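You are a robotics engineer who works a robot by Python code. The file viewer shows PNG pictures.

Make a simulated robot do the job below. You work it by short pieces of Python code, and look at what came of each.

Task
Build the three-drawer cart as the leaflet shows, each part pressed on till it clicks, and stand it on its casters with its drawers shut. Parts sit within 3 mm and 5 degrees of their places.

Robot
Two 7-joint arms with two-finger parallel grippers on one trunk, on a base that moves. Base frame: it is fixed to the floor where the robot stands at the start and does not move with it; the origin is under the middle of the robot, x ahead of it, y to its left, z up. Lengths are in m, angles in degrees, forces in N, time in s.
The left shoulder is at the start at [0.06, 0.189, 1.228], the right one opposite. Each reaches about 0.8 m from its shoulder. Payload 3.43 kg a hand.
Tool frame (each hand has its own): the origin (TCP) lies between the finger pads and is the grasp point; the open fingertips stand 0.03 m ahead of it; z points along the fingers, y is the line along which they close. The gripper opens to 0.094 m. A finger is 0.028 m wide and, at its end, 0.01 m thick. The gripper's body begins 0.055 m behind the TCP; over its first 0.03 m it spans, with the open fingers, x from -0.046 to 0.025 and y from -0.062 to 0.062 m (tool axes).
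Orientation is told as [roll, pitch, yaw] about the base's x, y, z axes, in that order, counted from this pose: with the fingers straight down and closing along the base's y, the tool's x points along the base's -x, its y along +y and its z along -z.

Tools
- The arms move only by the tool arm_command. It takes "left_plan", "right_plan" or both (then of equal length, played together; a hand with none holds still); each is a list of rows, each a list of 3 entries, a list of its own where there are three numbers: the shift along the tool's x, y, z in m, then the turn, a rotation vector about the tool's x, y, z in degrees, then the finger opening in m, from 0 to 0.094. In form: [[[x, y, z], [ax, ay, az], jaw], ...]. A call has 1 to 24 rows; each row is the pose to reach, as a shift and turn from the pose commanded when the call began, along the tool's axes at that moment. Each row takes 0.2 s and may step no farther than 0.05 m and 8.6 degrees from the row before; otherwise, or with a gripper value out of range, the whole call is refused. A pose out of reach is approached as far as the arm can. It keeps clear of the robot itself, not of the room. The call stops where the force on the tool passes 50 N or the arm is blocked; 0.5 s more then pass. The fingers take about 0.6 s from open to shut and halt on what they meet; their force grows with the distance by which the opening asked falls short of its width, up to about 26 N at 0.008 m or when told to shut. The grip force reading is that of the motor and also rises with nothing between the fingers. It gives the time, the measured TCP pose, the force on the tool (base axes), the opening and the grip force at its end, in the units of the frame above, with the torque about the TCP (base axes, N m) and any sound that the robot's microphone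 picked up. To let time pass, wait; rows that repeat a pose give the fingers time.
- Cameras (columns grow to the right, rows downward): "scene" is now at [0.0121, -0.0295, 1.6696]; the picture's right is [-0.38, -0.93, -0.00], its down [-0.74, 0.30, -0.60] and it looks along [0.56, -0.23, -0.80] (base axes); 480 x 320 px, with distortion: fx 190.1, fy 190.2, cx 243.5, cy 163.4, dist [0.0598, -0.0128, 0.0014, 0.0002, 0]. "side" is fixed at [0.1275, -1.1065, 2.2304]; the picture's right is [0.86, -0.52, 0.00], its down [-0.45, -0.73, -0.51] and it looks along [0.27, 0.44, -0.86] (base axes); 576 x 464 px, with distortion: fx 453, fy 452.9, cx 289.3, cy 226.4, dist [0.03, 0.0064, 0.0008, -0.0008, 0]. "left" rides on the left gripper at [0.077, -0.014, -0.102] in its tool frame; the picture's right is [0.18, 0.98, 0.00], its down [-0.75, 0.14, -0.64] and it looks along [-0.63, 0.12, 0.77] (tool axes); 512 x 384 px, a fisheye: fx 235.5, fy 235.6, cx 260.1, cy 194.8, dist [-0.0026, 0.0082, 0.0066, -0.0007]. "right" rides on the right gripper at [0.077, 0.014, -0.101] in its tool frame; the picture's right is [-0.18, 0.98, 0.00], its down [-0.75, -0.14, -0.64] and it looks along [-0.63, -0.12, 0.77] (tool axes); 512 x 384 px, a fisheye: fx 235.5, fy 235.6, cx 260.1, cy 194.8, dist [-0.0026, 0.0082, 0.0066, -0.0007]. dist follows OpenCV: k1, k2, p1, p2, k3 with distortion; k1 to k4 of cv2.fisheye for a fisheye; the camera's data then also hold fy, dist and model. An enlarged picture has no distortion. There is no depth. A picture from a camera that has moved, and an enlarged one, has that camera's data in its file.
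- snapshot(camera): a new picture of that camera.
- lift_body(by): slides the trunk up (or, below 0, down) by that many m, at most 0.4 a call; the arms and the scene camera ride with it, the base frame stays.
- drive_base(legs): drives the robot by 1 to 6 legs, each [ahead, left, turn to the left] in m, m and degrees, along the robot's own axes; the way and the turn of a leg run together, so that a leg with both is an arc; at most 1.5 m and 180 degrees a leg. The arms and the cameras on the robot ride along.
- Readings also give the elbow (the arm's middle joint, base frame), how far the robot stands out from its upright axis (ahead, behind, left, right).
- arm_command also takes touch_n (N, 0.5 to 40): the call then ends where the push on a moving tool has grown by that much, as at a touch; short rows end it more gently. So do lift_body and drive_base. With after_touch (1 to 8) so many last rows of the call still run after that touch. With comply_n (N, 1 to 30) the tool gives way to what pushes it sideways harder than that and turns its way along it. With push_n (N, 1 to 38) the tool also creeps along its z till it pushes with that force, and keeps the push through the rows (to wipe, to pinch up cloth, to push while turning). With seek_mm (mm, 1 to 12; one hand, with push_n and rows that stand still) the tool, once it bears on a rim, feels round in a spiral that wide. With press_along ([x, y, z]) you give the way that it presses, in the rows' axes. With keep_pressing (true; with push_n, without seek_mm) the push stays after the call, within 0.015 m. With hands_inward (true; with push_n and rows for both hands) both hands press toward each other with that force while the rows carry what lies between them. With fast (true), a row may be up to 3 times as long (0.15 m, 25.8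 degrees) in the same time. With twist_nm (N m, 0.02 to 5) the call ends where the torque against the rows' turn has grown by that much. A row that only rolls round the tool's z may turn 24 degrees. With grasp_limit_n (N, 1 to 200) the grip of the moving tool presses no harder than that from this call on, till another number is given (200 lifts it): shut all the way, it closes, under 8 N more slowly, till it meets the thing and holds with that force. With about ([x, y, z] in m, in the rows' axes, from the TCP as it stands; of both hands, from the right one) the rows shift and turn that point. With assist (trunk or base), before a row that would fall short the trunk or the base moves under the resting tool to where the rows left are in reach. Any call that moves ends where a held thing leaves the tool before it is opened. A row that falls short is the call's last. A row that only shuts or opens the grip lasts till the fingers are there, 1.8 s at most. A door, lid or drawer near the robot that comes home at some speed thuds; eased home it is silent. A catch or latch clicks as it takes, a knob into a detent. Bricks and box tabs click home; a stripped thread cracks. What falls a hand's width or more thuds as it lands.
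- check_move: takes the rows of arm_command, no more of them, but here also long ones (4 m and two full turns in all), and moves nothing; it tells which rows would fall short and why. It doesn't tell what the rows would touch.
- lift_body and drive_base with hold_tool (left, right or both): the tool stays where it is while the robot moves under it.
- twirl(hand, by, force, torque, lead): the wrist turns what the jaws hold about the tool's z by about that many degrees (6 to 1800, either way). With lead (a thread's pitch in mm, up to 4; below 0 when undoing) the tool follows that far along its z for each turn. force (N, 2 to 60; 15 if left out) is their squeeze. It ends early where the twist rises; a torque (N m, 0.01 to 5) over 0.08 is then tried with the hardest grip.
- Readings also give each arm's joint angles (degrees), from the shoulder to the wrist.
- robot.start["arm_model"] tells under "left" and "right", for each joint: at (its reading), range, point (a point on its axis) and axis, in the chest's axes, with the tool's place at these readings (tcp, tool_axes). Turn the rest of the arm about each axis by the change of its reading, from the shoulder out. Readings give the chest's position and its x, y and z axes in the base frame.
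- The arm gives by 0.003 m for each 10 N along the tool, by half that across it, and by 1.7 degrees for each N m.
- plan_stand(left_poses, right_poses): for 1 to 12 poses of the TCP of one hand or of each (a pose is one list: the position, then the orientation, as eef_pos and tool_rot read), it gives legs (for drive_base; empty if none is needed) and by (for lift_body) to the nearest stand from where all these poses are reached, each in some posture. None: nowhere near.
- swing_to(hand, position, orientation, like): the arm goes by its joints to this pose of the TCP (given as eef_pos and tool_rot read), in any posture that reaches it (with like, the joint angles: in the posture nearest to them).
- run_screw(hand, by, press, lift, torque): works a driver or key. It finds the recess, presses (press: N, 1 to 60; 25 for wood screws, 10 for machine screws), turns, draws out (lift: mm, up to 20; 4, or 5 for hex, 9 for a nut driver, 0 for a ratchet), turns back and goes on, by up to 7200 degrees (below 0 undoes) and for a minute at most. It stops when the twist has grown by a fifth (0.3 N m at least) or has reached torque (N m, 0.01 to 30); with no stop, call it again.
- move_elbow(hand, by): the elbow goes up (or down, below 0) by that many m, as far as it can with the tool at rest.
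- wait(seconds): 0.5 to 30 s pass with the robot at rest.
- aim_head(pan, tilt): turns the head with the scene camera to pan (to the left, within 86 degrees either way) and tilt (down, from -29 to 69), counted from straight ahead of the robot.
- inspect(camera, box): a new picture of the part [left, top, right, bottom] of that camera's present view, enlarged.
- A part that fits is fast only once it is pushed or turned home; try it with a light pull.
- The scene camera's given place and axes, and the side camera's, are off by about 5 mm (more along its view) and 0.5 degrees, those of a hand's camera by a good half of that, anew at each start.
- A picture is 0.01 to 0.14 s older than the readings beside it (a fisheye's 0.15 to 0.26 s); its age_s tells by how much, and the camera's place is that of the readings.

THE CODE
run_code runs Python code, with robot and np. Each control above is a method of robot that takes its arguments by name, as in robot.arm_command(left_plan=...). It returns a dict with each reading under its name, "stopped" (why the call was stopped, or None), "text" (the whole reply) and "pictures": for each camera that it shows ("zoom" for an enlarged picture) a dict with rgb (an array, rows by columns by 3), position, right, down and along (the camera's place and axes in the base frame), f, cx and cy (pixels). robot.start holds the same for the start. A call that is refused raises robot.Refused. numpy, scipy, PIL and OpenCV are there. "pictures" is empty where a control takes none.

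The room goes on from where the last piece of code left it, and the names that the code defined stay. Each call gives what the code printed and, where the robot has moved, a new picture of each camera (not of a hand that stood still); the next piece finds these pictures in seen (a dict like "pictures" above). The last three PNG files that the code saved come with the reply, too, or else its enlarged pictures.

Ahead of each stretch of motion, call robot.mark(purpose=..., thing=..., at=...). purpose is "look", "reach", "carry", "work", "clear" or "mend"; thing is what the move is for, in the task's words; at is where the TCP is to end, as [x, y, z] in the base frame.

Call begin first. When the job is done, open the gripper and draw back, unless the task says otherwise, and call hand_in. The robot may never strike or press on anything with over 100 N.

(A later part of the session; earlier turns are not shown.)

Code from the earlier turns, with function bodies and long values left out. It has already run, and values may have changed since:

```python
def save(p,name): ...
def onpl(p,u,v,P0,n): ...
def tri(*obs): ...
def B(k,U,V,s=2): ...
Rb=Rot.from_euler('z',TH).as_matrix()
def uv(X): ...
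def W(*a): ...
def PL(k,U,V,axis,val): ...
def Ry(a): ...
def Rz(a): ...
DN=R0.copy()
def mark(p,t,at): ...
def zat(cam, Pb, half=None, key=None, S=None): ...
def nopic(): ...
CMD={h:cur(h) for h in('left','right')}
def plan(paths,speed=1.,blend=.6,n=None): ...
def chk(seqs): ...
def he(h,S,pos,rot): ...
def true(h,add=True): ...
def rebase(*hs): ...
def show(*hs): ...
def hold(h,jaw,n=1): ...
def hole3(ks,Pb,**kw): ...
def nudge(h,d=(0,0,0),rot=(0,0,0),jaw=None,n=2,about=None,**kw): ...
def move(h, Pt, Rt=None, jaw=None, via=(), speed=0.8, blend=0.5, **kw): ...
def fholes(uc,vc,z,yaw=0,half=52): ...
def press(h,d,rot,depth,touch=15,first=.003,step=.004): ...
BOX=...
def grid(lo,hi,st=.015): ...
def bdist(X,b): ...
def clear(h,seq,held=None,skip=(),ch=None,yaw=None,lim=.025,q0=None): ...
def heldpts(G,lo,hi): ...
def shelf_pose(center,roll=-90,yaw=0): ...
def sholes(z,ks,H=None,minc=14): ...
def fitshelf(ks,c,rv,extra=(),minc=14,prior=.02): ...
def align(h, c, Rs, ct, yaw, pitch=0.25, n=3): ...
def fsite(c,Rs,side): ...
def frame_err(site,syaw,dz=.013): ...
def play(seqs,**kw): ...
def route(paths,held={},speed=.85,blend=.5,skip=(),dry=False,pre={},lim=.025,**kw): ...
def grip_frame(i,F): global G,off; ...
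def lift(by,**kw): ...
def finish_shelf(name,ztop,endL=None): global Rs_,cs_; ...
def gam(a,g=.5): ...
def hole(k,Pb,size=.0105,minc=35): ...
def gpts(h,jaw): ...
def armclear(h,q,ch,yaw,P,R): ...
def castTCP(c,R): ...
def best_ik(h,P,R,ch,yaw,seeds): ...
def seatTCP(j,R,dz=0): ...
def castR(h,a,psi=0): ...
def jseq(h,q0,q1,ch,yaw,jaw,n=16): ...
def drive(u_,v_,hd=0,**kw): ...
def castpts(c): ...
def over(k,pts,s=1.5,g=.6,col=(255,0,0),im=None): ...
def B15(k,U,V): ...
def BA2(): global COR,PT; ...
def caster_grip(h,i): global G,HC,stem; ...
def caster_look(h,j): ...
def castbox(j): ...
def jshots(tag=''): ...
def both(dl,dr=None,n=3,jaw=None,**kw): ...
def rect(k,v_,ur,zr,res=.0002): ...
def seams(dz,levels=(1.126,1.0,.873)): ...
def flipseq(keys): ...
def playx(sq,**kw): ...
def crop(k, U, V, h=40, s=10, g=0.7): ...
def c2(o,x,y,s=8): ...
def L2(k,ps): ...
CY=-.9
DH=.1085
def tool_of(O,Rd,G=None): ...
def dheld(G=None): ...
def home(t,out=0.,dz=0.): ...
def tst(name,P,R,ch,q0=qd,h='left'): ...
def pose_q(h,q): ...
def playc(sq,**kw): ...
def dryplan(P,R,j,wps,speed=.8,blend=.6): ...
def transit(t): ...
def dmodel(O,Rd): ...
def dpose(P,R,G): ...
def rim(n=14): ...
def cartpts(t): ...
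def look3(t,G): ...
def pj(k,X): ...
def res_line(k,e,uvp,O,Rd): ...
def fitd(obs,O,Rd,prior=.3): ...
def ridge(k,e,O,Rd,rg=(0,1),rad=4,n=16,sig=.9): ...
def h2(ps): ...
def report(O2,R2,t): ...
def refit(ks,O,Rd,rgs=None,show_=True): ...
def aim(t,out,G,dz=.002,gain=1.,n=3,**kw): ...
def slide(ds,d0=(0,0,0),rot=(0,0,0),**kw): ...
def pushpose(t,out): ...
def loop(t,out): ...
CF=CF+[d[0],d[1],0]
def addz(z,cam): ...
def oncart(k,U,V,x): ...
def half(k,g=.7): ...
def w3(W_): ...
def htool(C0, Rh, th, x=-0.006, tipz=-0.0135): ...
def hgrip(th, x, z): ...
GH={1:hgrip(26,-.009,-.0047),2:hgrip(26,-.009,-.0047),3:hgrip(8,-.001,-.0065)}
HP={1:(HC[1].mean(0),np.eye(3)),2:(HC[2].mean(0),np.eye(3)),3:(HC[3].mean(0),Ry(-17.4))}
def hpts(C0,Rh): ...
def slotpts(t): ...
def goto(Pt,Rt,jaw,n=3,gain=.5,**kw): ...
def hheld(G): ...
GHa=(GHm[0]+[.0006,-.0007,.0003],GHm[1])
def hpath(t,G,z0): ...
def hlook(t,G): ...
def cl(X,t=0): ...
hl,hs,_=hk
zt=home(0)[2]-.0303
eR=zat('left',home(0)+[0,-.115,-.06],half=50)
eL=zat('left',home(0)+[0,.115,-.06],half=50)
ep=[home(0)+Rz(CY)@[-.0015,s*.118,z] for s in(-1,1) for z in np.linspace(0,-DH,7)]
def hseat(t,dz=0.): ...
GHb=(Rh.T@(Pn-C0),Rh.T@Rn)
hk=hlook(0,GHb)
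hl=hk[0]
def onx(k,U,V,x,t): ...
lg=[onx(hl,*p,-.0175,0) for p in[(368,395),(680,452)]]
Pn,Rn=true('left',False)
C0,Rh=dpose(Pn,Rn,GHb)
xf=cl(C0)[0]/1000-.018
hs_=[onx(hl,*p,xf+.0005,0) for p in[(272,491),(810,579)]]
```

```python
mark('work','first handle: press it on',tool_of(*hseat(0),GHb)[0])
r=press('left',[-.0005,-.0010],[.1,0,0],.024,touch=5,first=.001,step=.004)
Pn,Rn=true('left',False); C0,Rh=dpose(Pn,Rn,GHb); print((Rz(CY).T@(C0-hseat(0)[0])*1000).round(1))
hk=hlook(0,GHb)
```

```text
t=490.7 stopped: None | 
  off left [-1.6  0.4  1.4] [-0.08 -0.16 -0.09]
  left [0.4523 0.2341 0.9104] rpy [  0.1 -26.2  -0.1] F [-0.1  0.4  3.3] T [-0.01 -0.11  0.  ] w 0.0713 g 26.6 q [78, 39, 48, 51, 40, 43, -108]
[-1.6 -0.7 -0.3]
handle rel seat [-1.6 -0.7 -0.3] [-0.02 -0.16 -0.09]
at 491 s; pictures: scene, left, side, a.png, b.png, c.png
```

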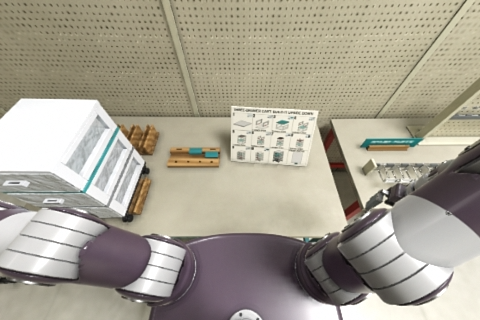

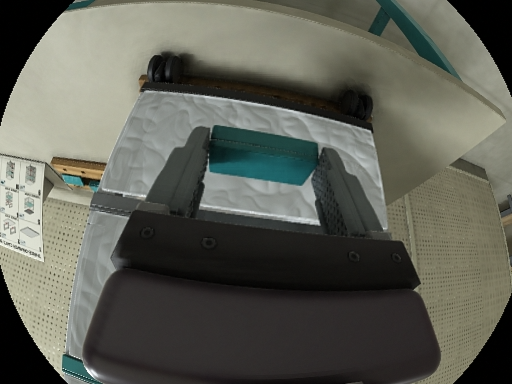

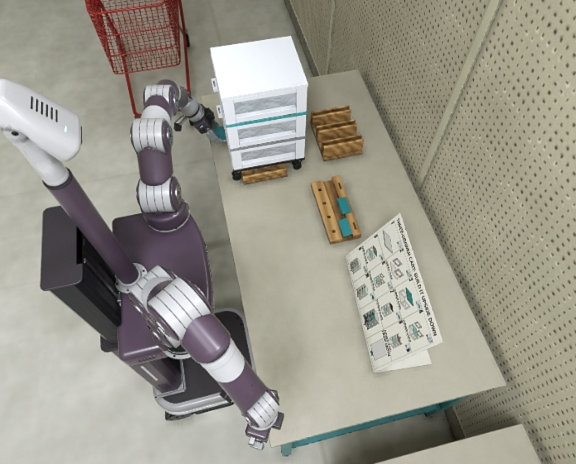

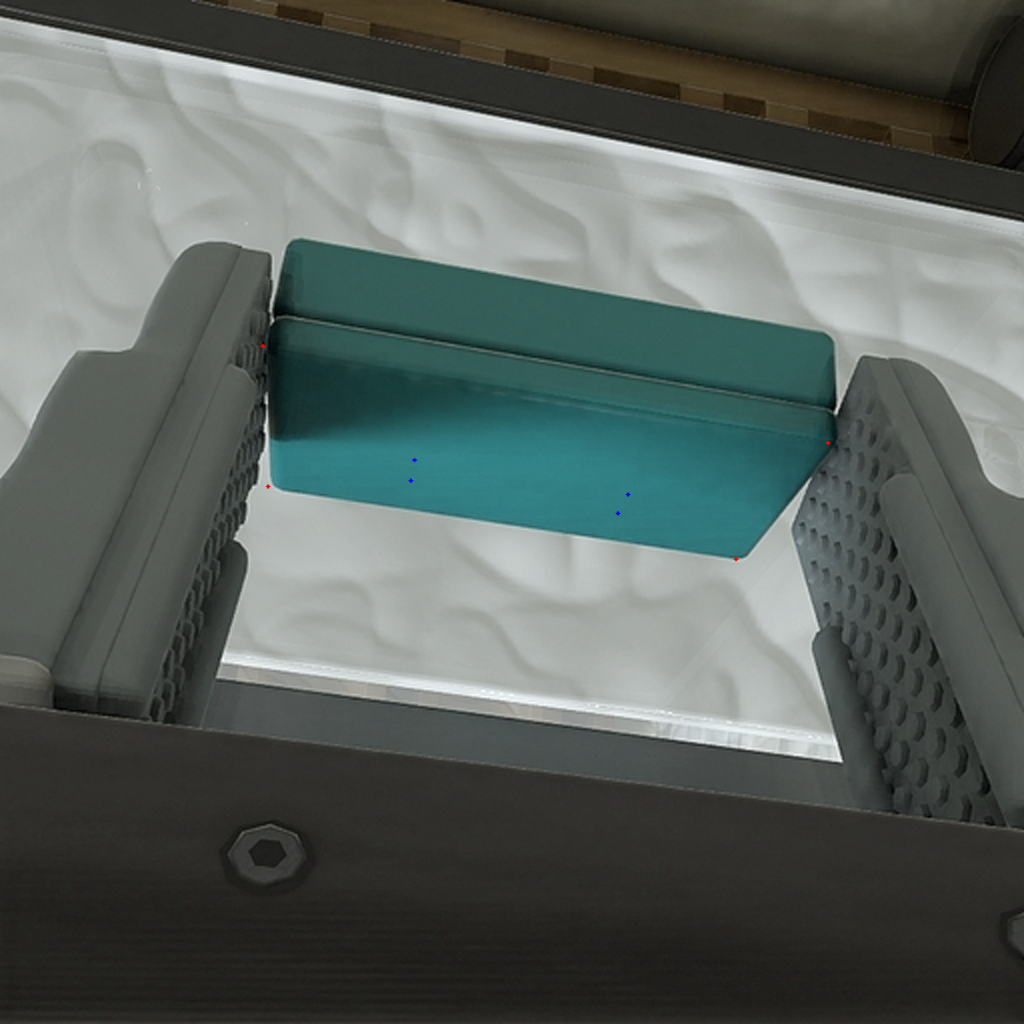

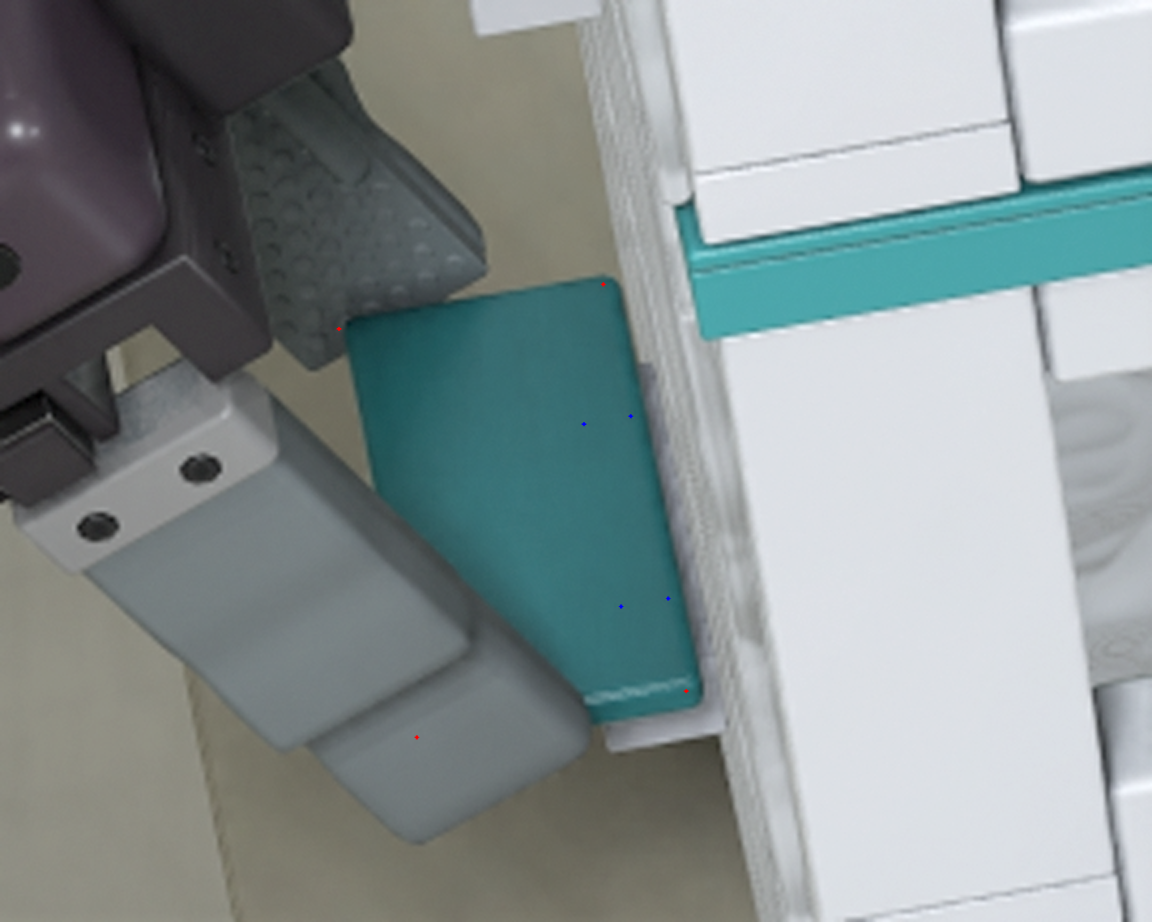

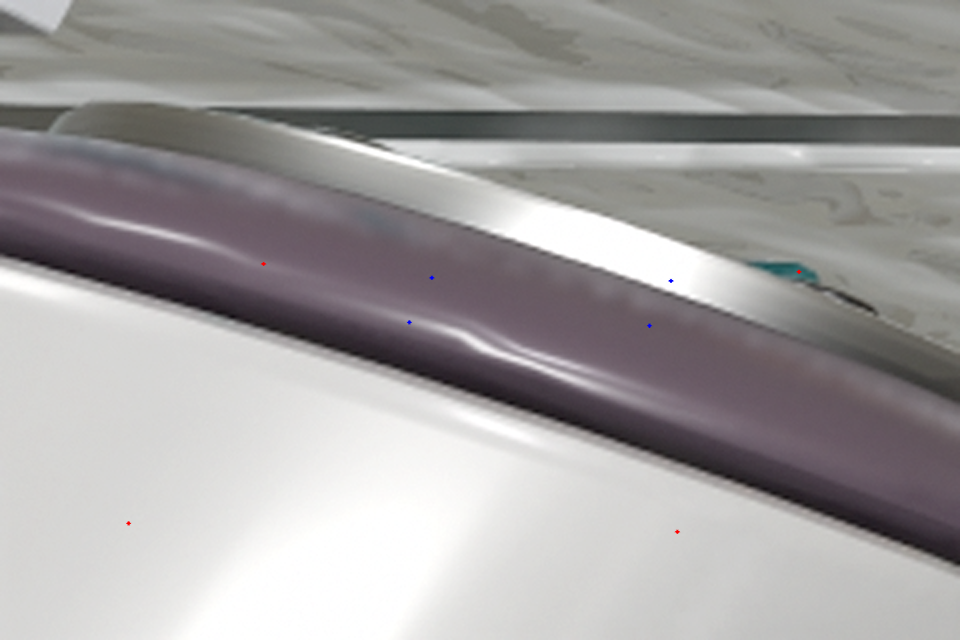

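```python
r=press('left',[0,0],[0,0,0],.005,touch=11,first=.001,step=.001)
hk=hlook(0,GHb)
```

```text
t=491.8 stopped: None | 
   heard snap
  off left [-1.  -0.5  6.1] [ 0.12 -0.29 -0.16]
  left [0.4524 0.2333 0.9105] rpy [  0.3 -26.3  -0.3] F [-0.7 -0.9 10.3] T [ 0.05 -0.22  0.  ] w 0.0713 g 26.1 q [78, 40, 49, 51, 40, 42, -109]
handle rel seat [-1.4 -1.4 -0.2] [ 0.15 -0.33 -0.2 ]
at 492 s; pictures: scene, side, a.png, b.png, c.png
```

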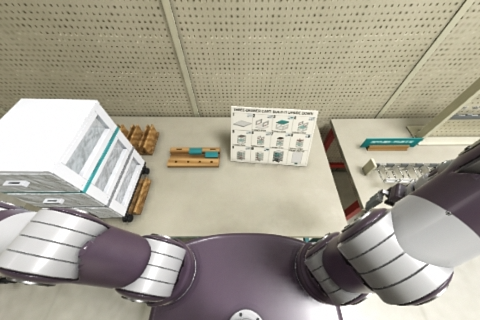

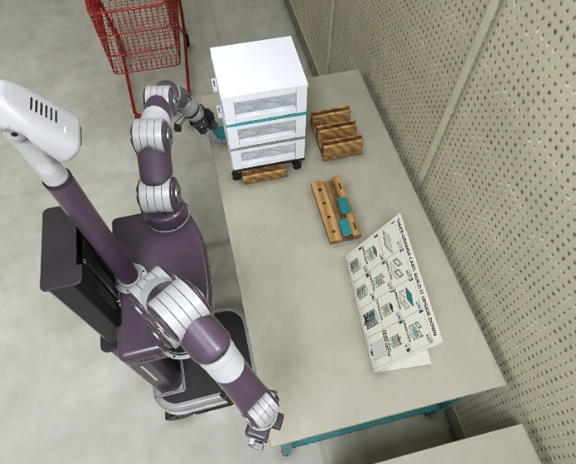

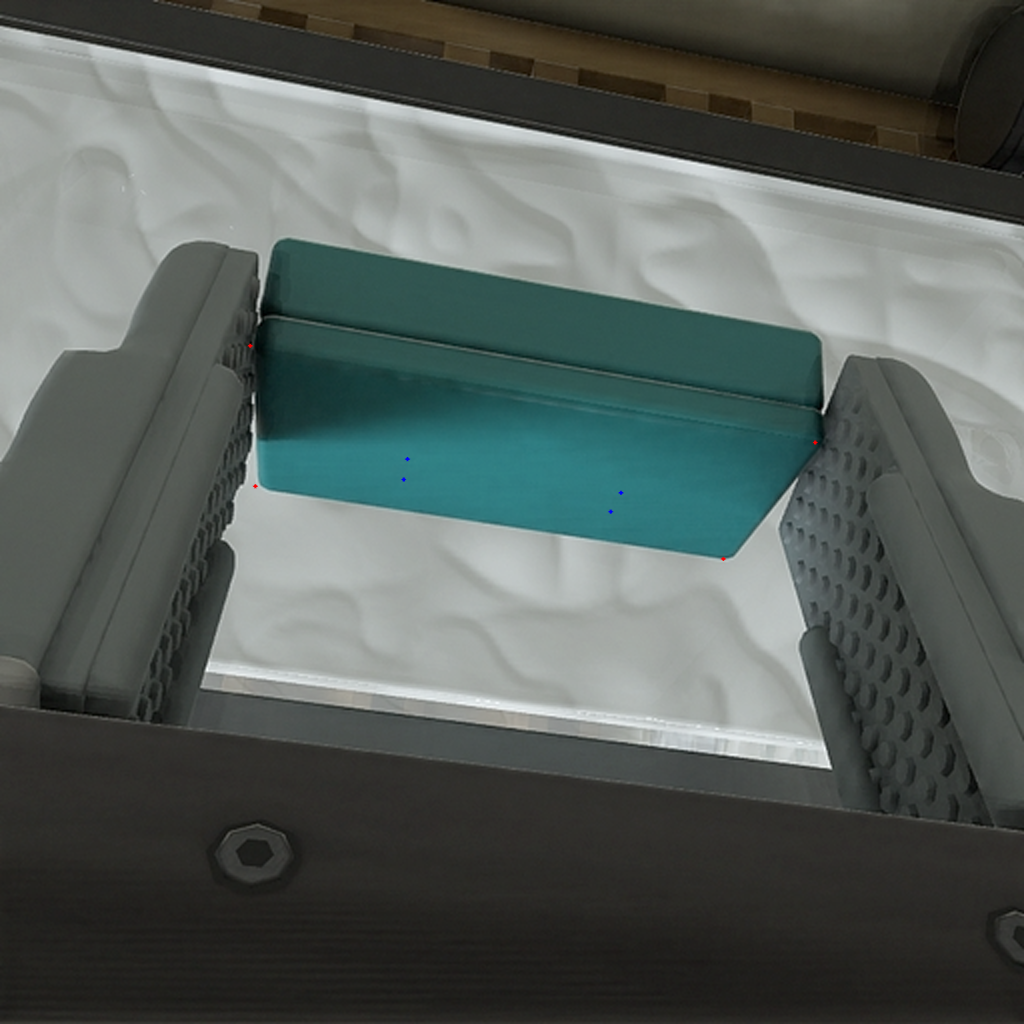

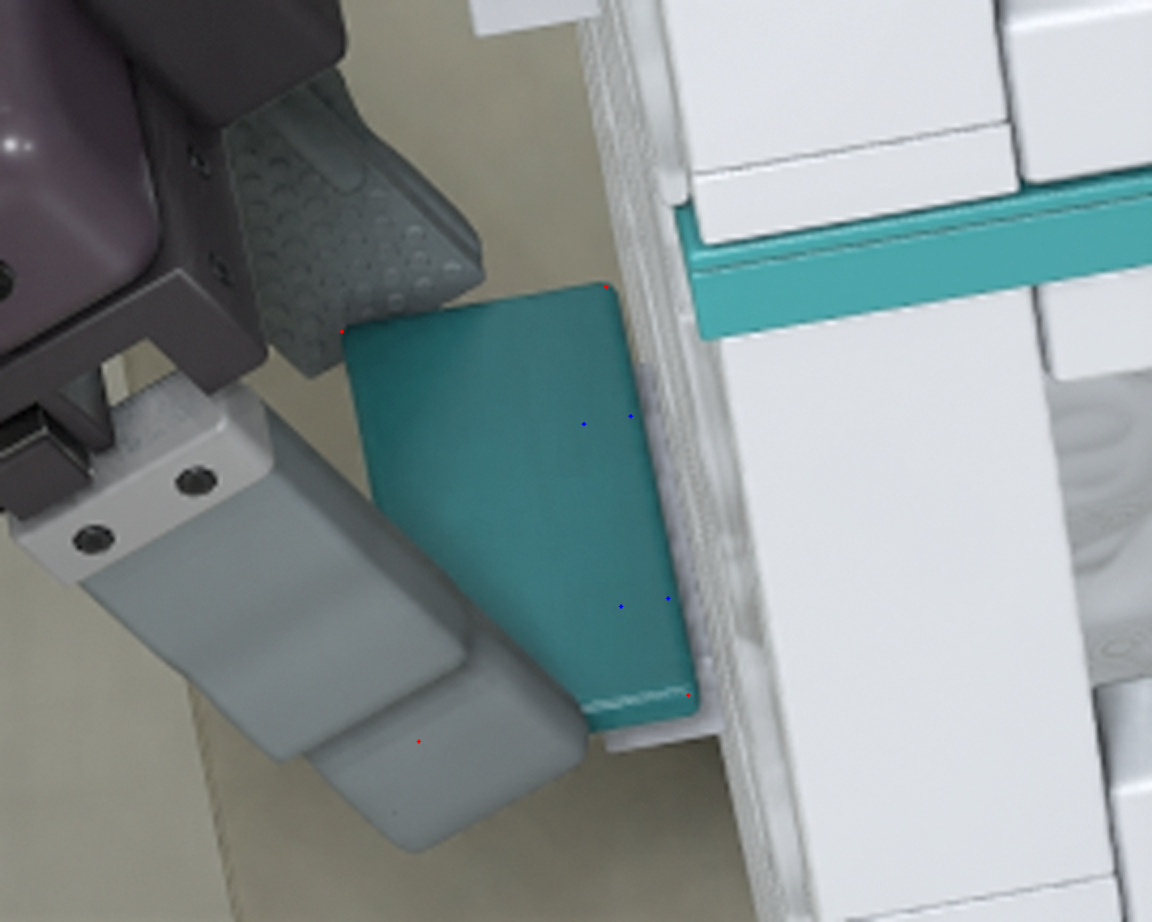

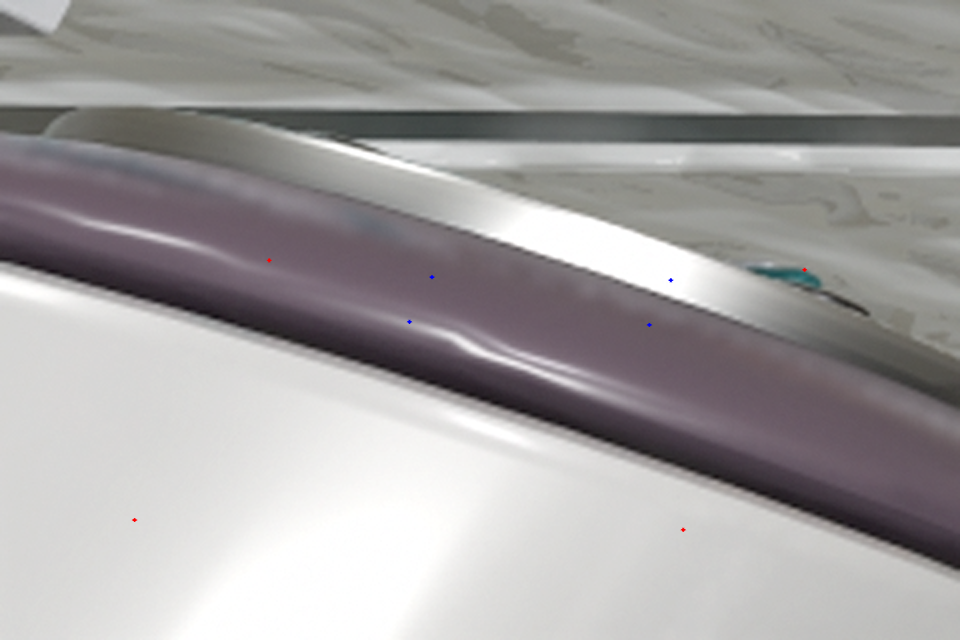

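```python
def release(du=.0008):
    P,R=CMD['left']; Pn,_=true('left',False); Pt=np.r_[P[0]+du,P[1],Pn[2]-.0008]
    r=play({'left':[(Pt,R,0.),(Pt,R,0.)]}); show('left')
    return play({'left':hold('left',.088,1)})
r=release()
PH2,RH2=tool_of(*HP[2],GH[2]); PH2=PH2+[-.0006,.0007,-.0005]
P,R=CMD['left']
paths={'left':[(P+[-.035,0,.02],R,.088),(np.array([.395,.10,.955]),Ry(-14)@DN,.086),(np.array([.50,-.02,.95]),Ry(-10)@DN,.086),(np.array([.72,-.11,.91]),Ry(-14)@DN,.086),(PH2-RH2[:,2]*.07,RH2,.086),(PH2-RH2[:,2]*.022,RH2,.086)]}
mark('reach','second handle',PH2)
r=route(paths,speed=.9,blend=.5,lim=.03,skip=['tray'])
a=zat('left',HP[2][0],half=110); save(over(a,hpts(*HP[2]),2,.8),'a.png')
k=zat('side',CF+[0,-.05,.88],half=26); save(over(k,cartpts(0),2,1.,col=(0,0,255)),'b.png')
```

```text
t=492.3 stopped: None | 
  off left [-1.3 -1.1  0.1] [ 0.1  -0.13 -0.05]
  left [0.4526 0.2326 0.9098] rpy [  0.3 -26.3  -0.2] F [-3.4 -0.5  6.4] T [ 0.05 -0.1   0.01] w 0.0713 g 26.3 q [78, 40, 49, 51, 40, 42, -108]
t=493.8 stopped: None | 
  off left [-0.6 -0.5  0.4] [ 0.05 -0.02 -0.14]
 clear left 19 rows; ik 0.0 end q [ 10.  69.  22.  51.  21.  12. -29.] min|q6| 10.0 max dq 10.0 {('finger', 'lugs'): (0.027, 0), ('finger', 'cart'): (0.026, 6)}
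 check: every row is in reach
t=498.4 stopped: None | 
  off left [ 3.7  2.6 -1.4] [-0.03  0.13  0.27]
  left [ 0.8506 -0.1326  0.8168] rpy [ -0.  -25.9   0.3] F [-0.6  0.5 -0.1] T [ 0.01 -0.02  0.03] w 0.0864 g 0.0 q [10, 69, 24, 48, 19, 14, -28]
at 498 s; pictures: scene, left, side, a.png, b.png
```

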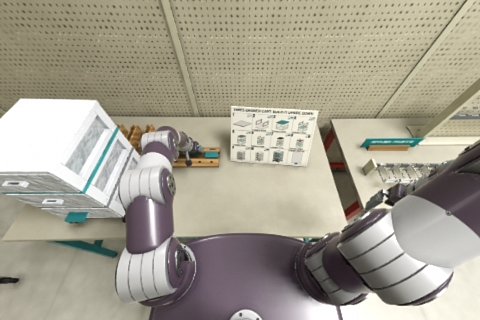

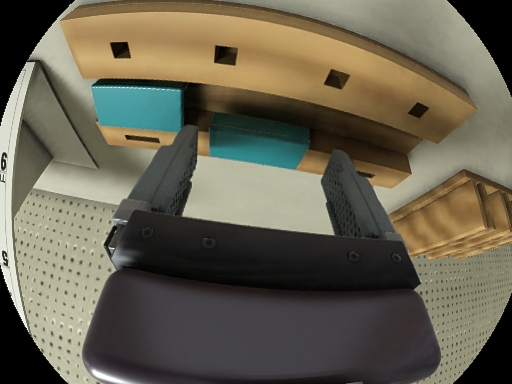

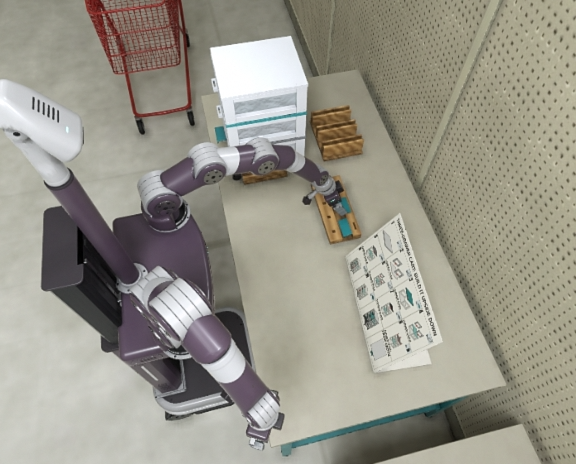

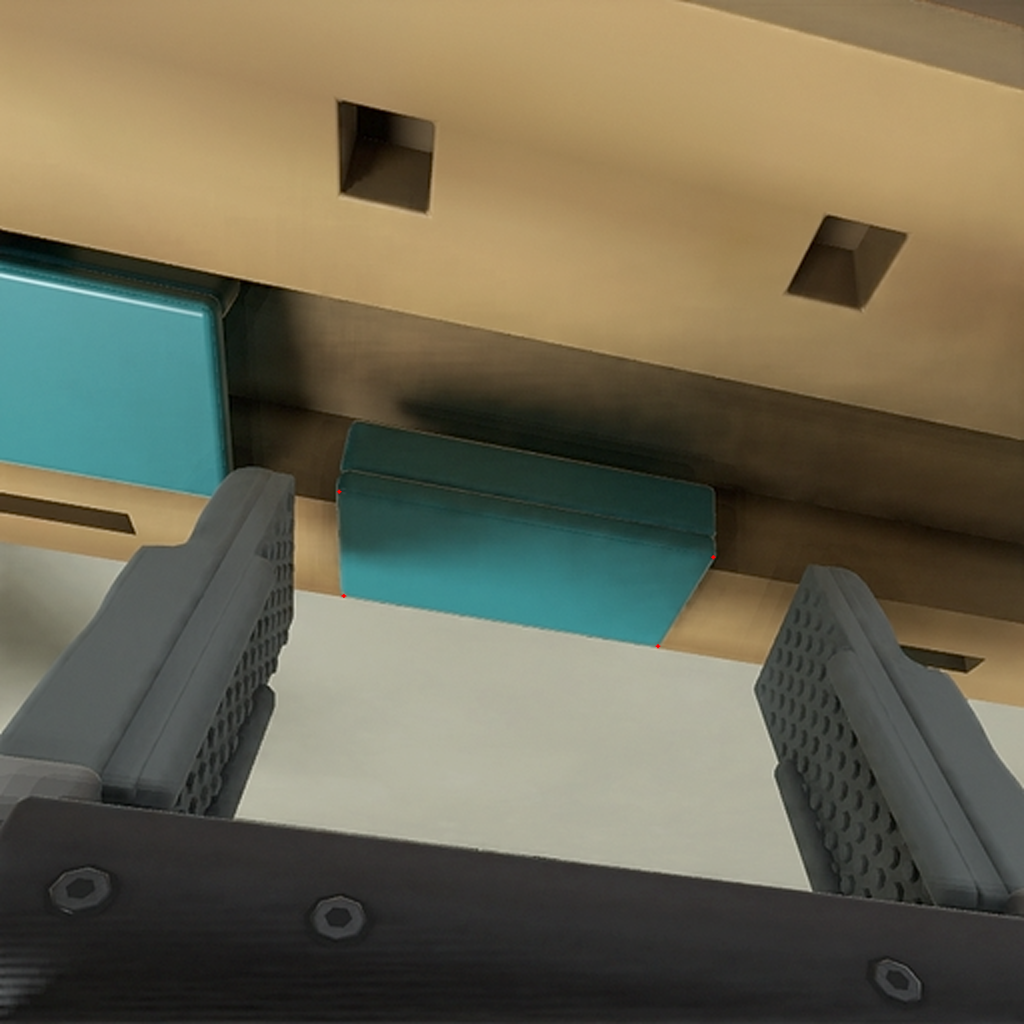

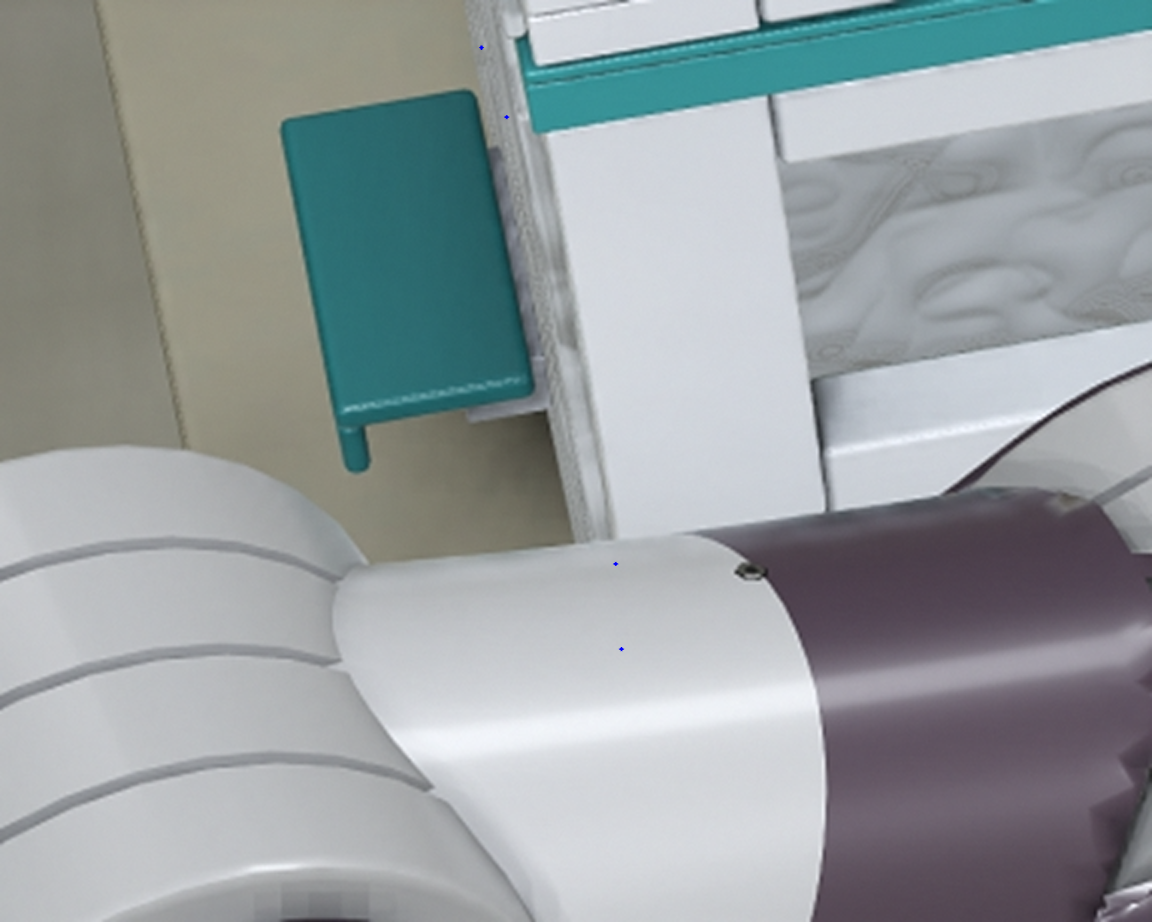

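```python
PH2,RH2=tool_of(*HP[2],GH[2])
r=goto(PH2+[-.0003,0,0],RH2,.086,n=3,touch_n=3.5)
a=zat('left',HP[2][0],half=110); save(over(a,hpts(*HP[2]),2,.8),'a.png')
Pn,Rn=true('left',False); e=Pn-PH2
if np.abs(e).max()<.0025 and not r['stopped']:
    P,R=CMD['left']; Pt=PH2+[-.0003,0,-.0002]+.5*(P-Pn)
    r=play({'left':[(Pt,R,.086),(Pt,R,0.)]}); show('left')
    Pg,Rg=true('left',False); print((Pg-PH2)*1000); GHm2=(Pg-HP[2][0],Rg)
    mark('carry','second handle',tool_of(*hseat(1),GH[2])[0])
    P,R=CMD['left']
    r=play({'left':[(P+[0,0,z],R,0.) for z in(.003,.009,.018,.03,.04)]},touch_n=12); show('left')
    Pn,Rn=true('left',False)
    a=zat('left',Pn+Rn[:,2]*.035,half=100); save(over(a,hpts(*dpose(Pn,Rn,GHm2)),2,.7),'b.png')
    k=zat('side',Pn+Rn[:,2]*.035,half=15); save(over(k,hpts(*dpose(Pn,Rn,GHm2)),2,.7),'c.png')
```

```text
t=499.7 stopped: None | 
  off left [ 0.3  2.8 -2.7] [-0.14  0.26  0.54]
  left [ 0.8558 -0.1341  0.7967] rpy [ -0.1 -25.8   0.5] F [ 0.7 -0.2 -0.3] T [ 0.01 -0.01  0.  ] w 0.0864 g 0.1 q [10, 75, 22, 44, 17, 14, -25]
  to target [-1.   1.9 -2.2] [-0.13  0.22  0.45]
t=500.7 stopped: None | 
  off left [ 1.7 -1.3 -2.3] [ 0.11 -0.23 -0.11]
  left [ 0.8583 -0.1383  0.7973] rpy [  0.1 -26.2  -0.1] F [ 1.4 -0.4 -0.2] T [0.   0.03 0.04] w 0.0711 g 26.2 q [10, 75, 22, 44, 18, 14, -26]
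[ 1.2661 -2.3075 -1.5697]
t=502.8 stopped: None | 
  off left [-1.4  0.7 -2.2] [ 0.07 -0.08  0.  ]
  left [ 0.8558 -0.1367  0.8368] rpy [  0.1 -26.1   0. ] F [ 0.2 -0.2 -0.1] T [0.   0.03 0.  ] w 0.0711 g 25.8 q [10, 67, 24, 49, 17, 15, -26]
at 503 s; pictures: scene, left, side, a.png, b.png, c.png
```

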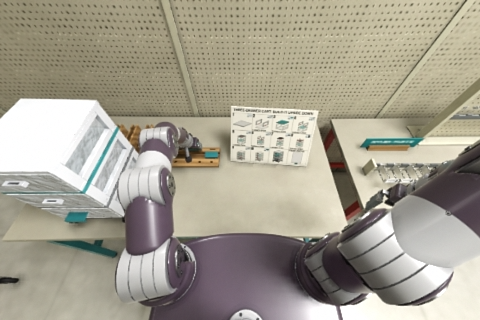

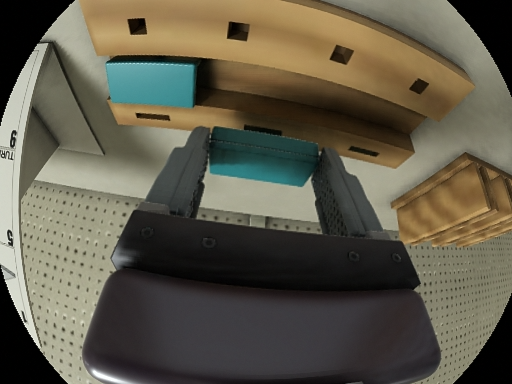

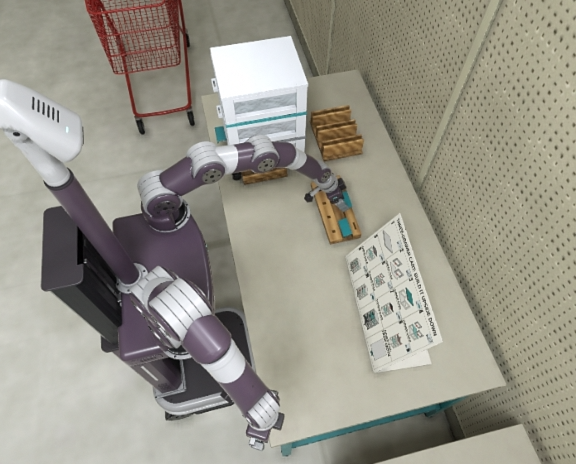

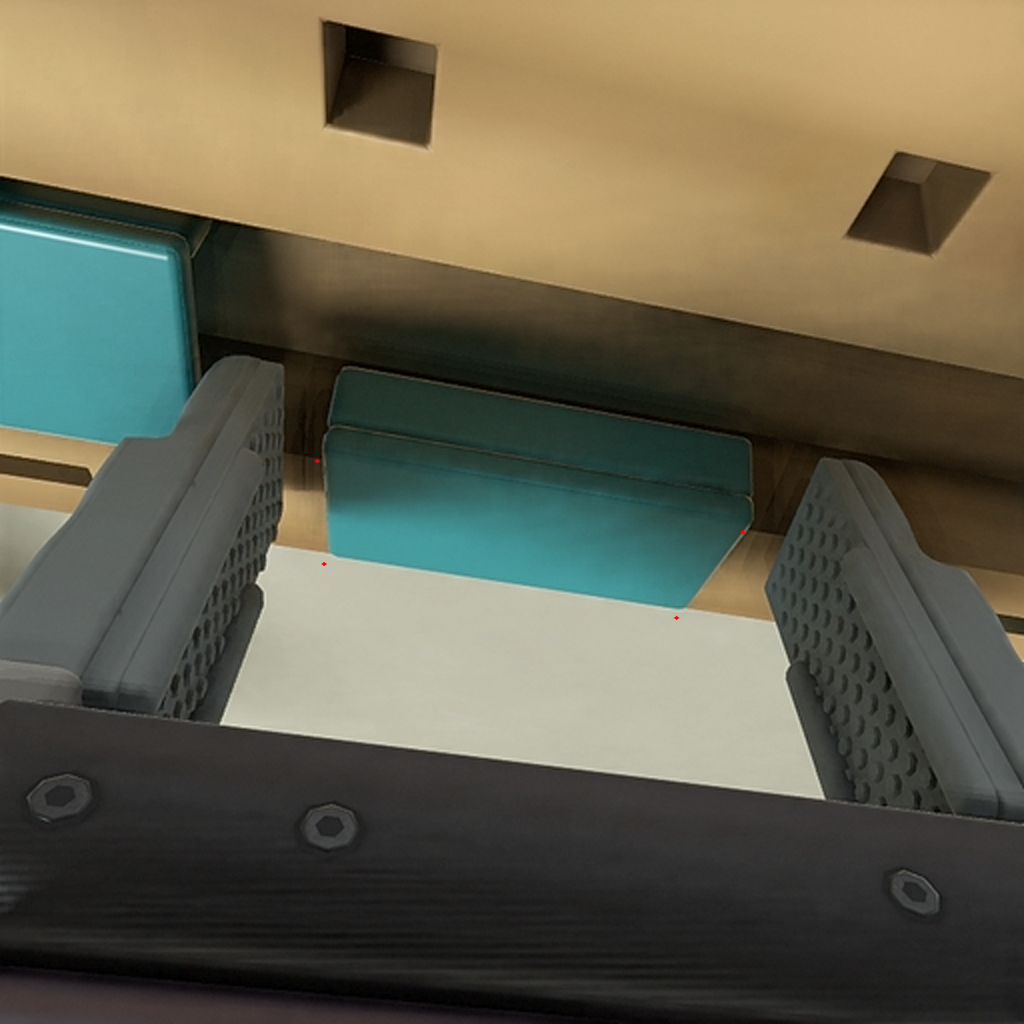

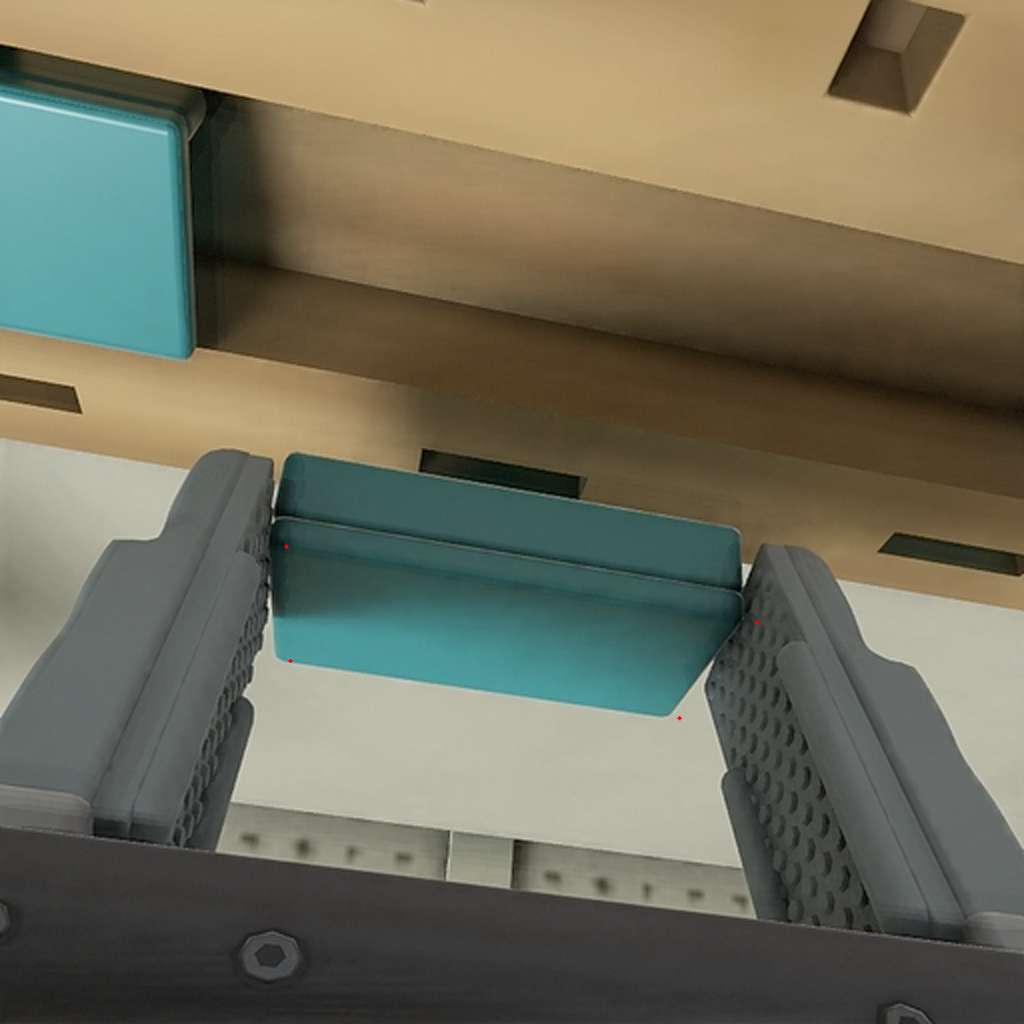

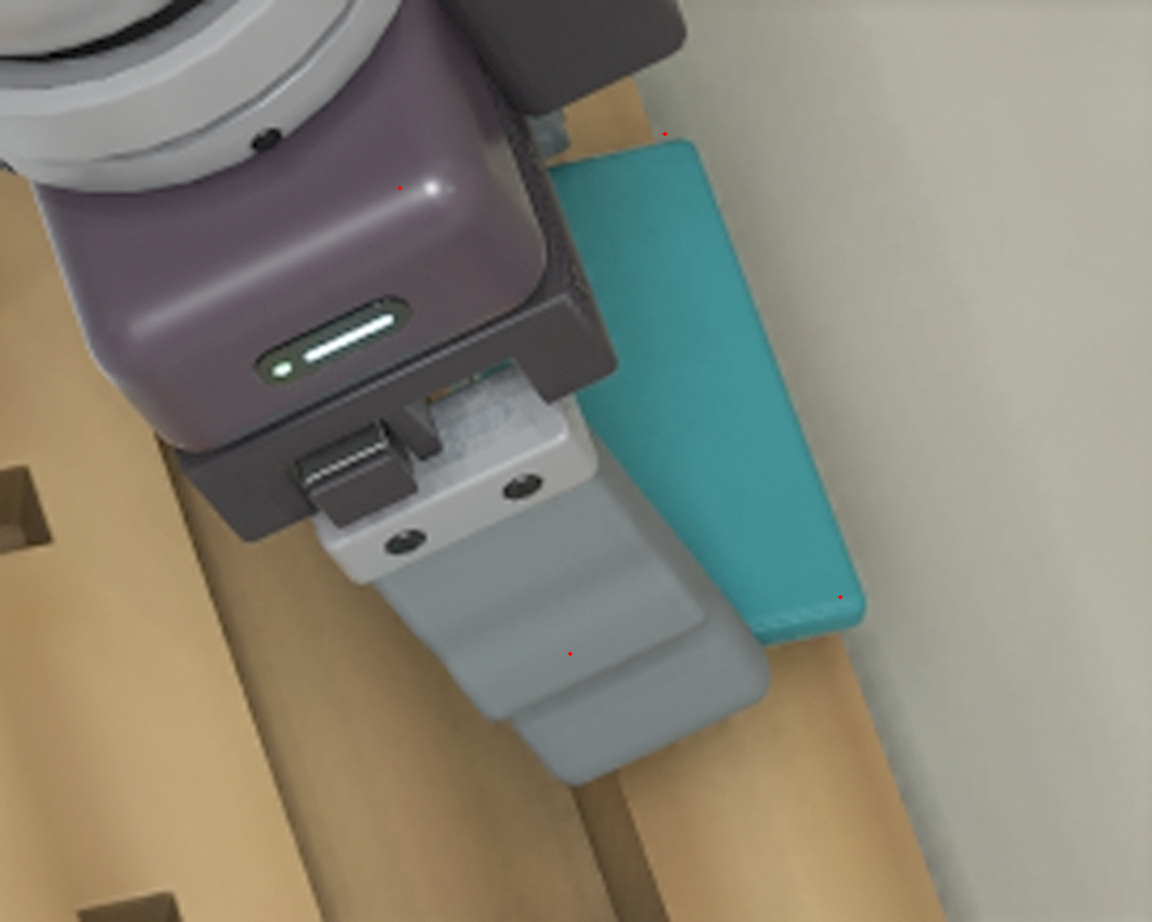

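```python
GHc=(GHb[0]+[.0002,0,-.0006],GHb[1])
BOX['lugs']=([.457,.197,.865],[.50,.27,.892])
r=lift(.09)
sq=route({'left':hpath(1,GHc,1.01)},held={'left':hheld(GHc)},speed=.85,blend=.5,lim=.03,dry=True)
```

```text
t=504.4 stopped: None | 
  chest [ 0.2106 -0.4109  1.2726]
 clear left 20 rows; ik 0.0 end q [  79.   34.   39.   63.   37.   45. -107.] min|q6| 15.0 max dq 11.0 {('held', 'lug1'): (0.005, 19), ('held', 'cart'): (0.01, 19), ('finger', 'cart'): (0.024, 19), ('body', 'lug2'): (0.024, 19)}
 check: every row is in reach
at 504 s; pictures: scene, right, left, side
```

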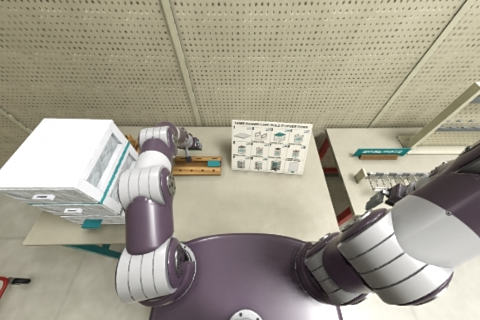

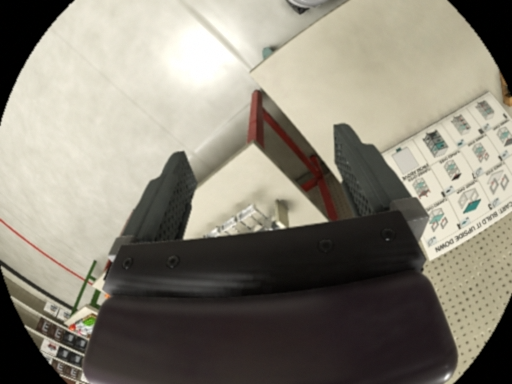

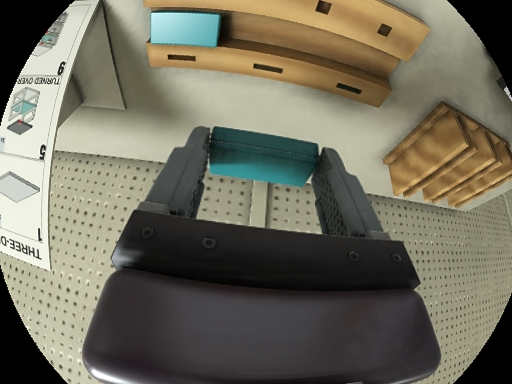

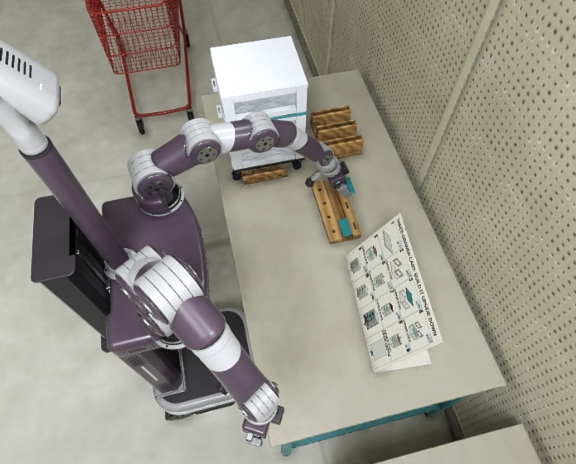

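```python
r=play(sq); show('left'); hk=hlook(1,GHc)
```

```text
t=509.5 stopped: None | 
  off left [-1.8 -0.5 -1. ] [-0.14  0.2   0.14]
  left [0.4423 0.2342 1.0598] rpy [ -0.  -25.8   0.2] F [-0.8 -0.2  0.1] T [0.03 0.03 0.  ] w 0.0711 g 26.2 q [79, 34, 40, 63, 37, 45, -106]
handle rel seat [-11.9  -0.7  24.9] [-0.14  0.2   0.14]
at 509 s; pictures: scene, left, side, a.png, b.png, c.png
```

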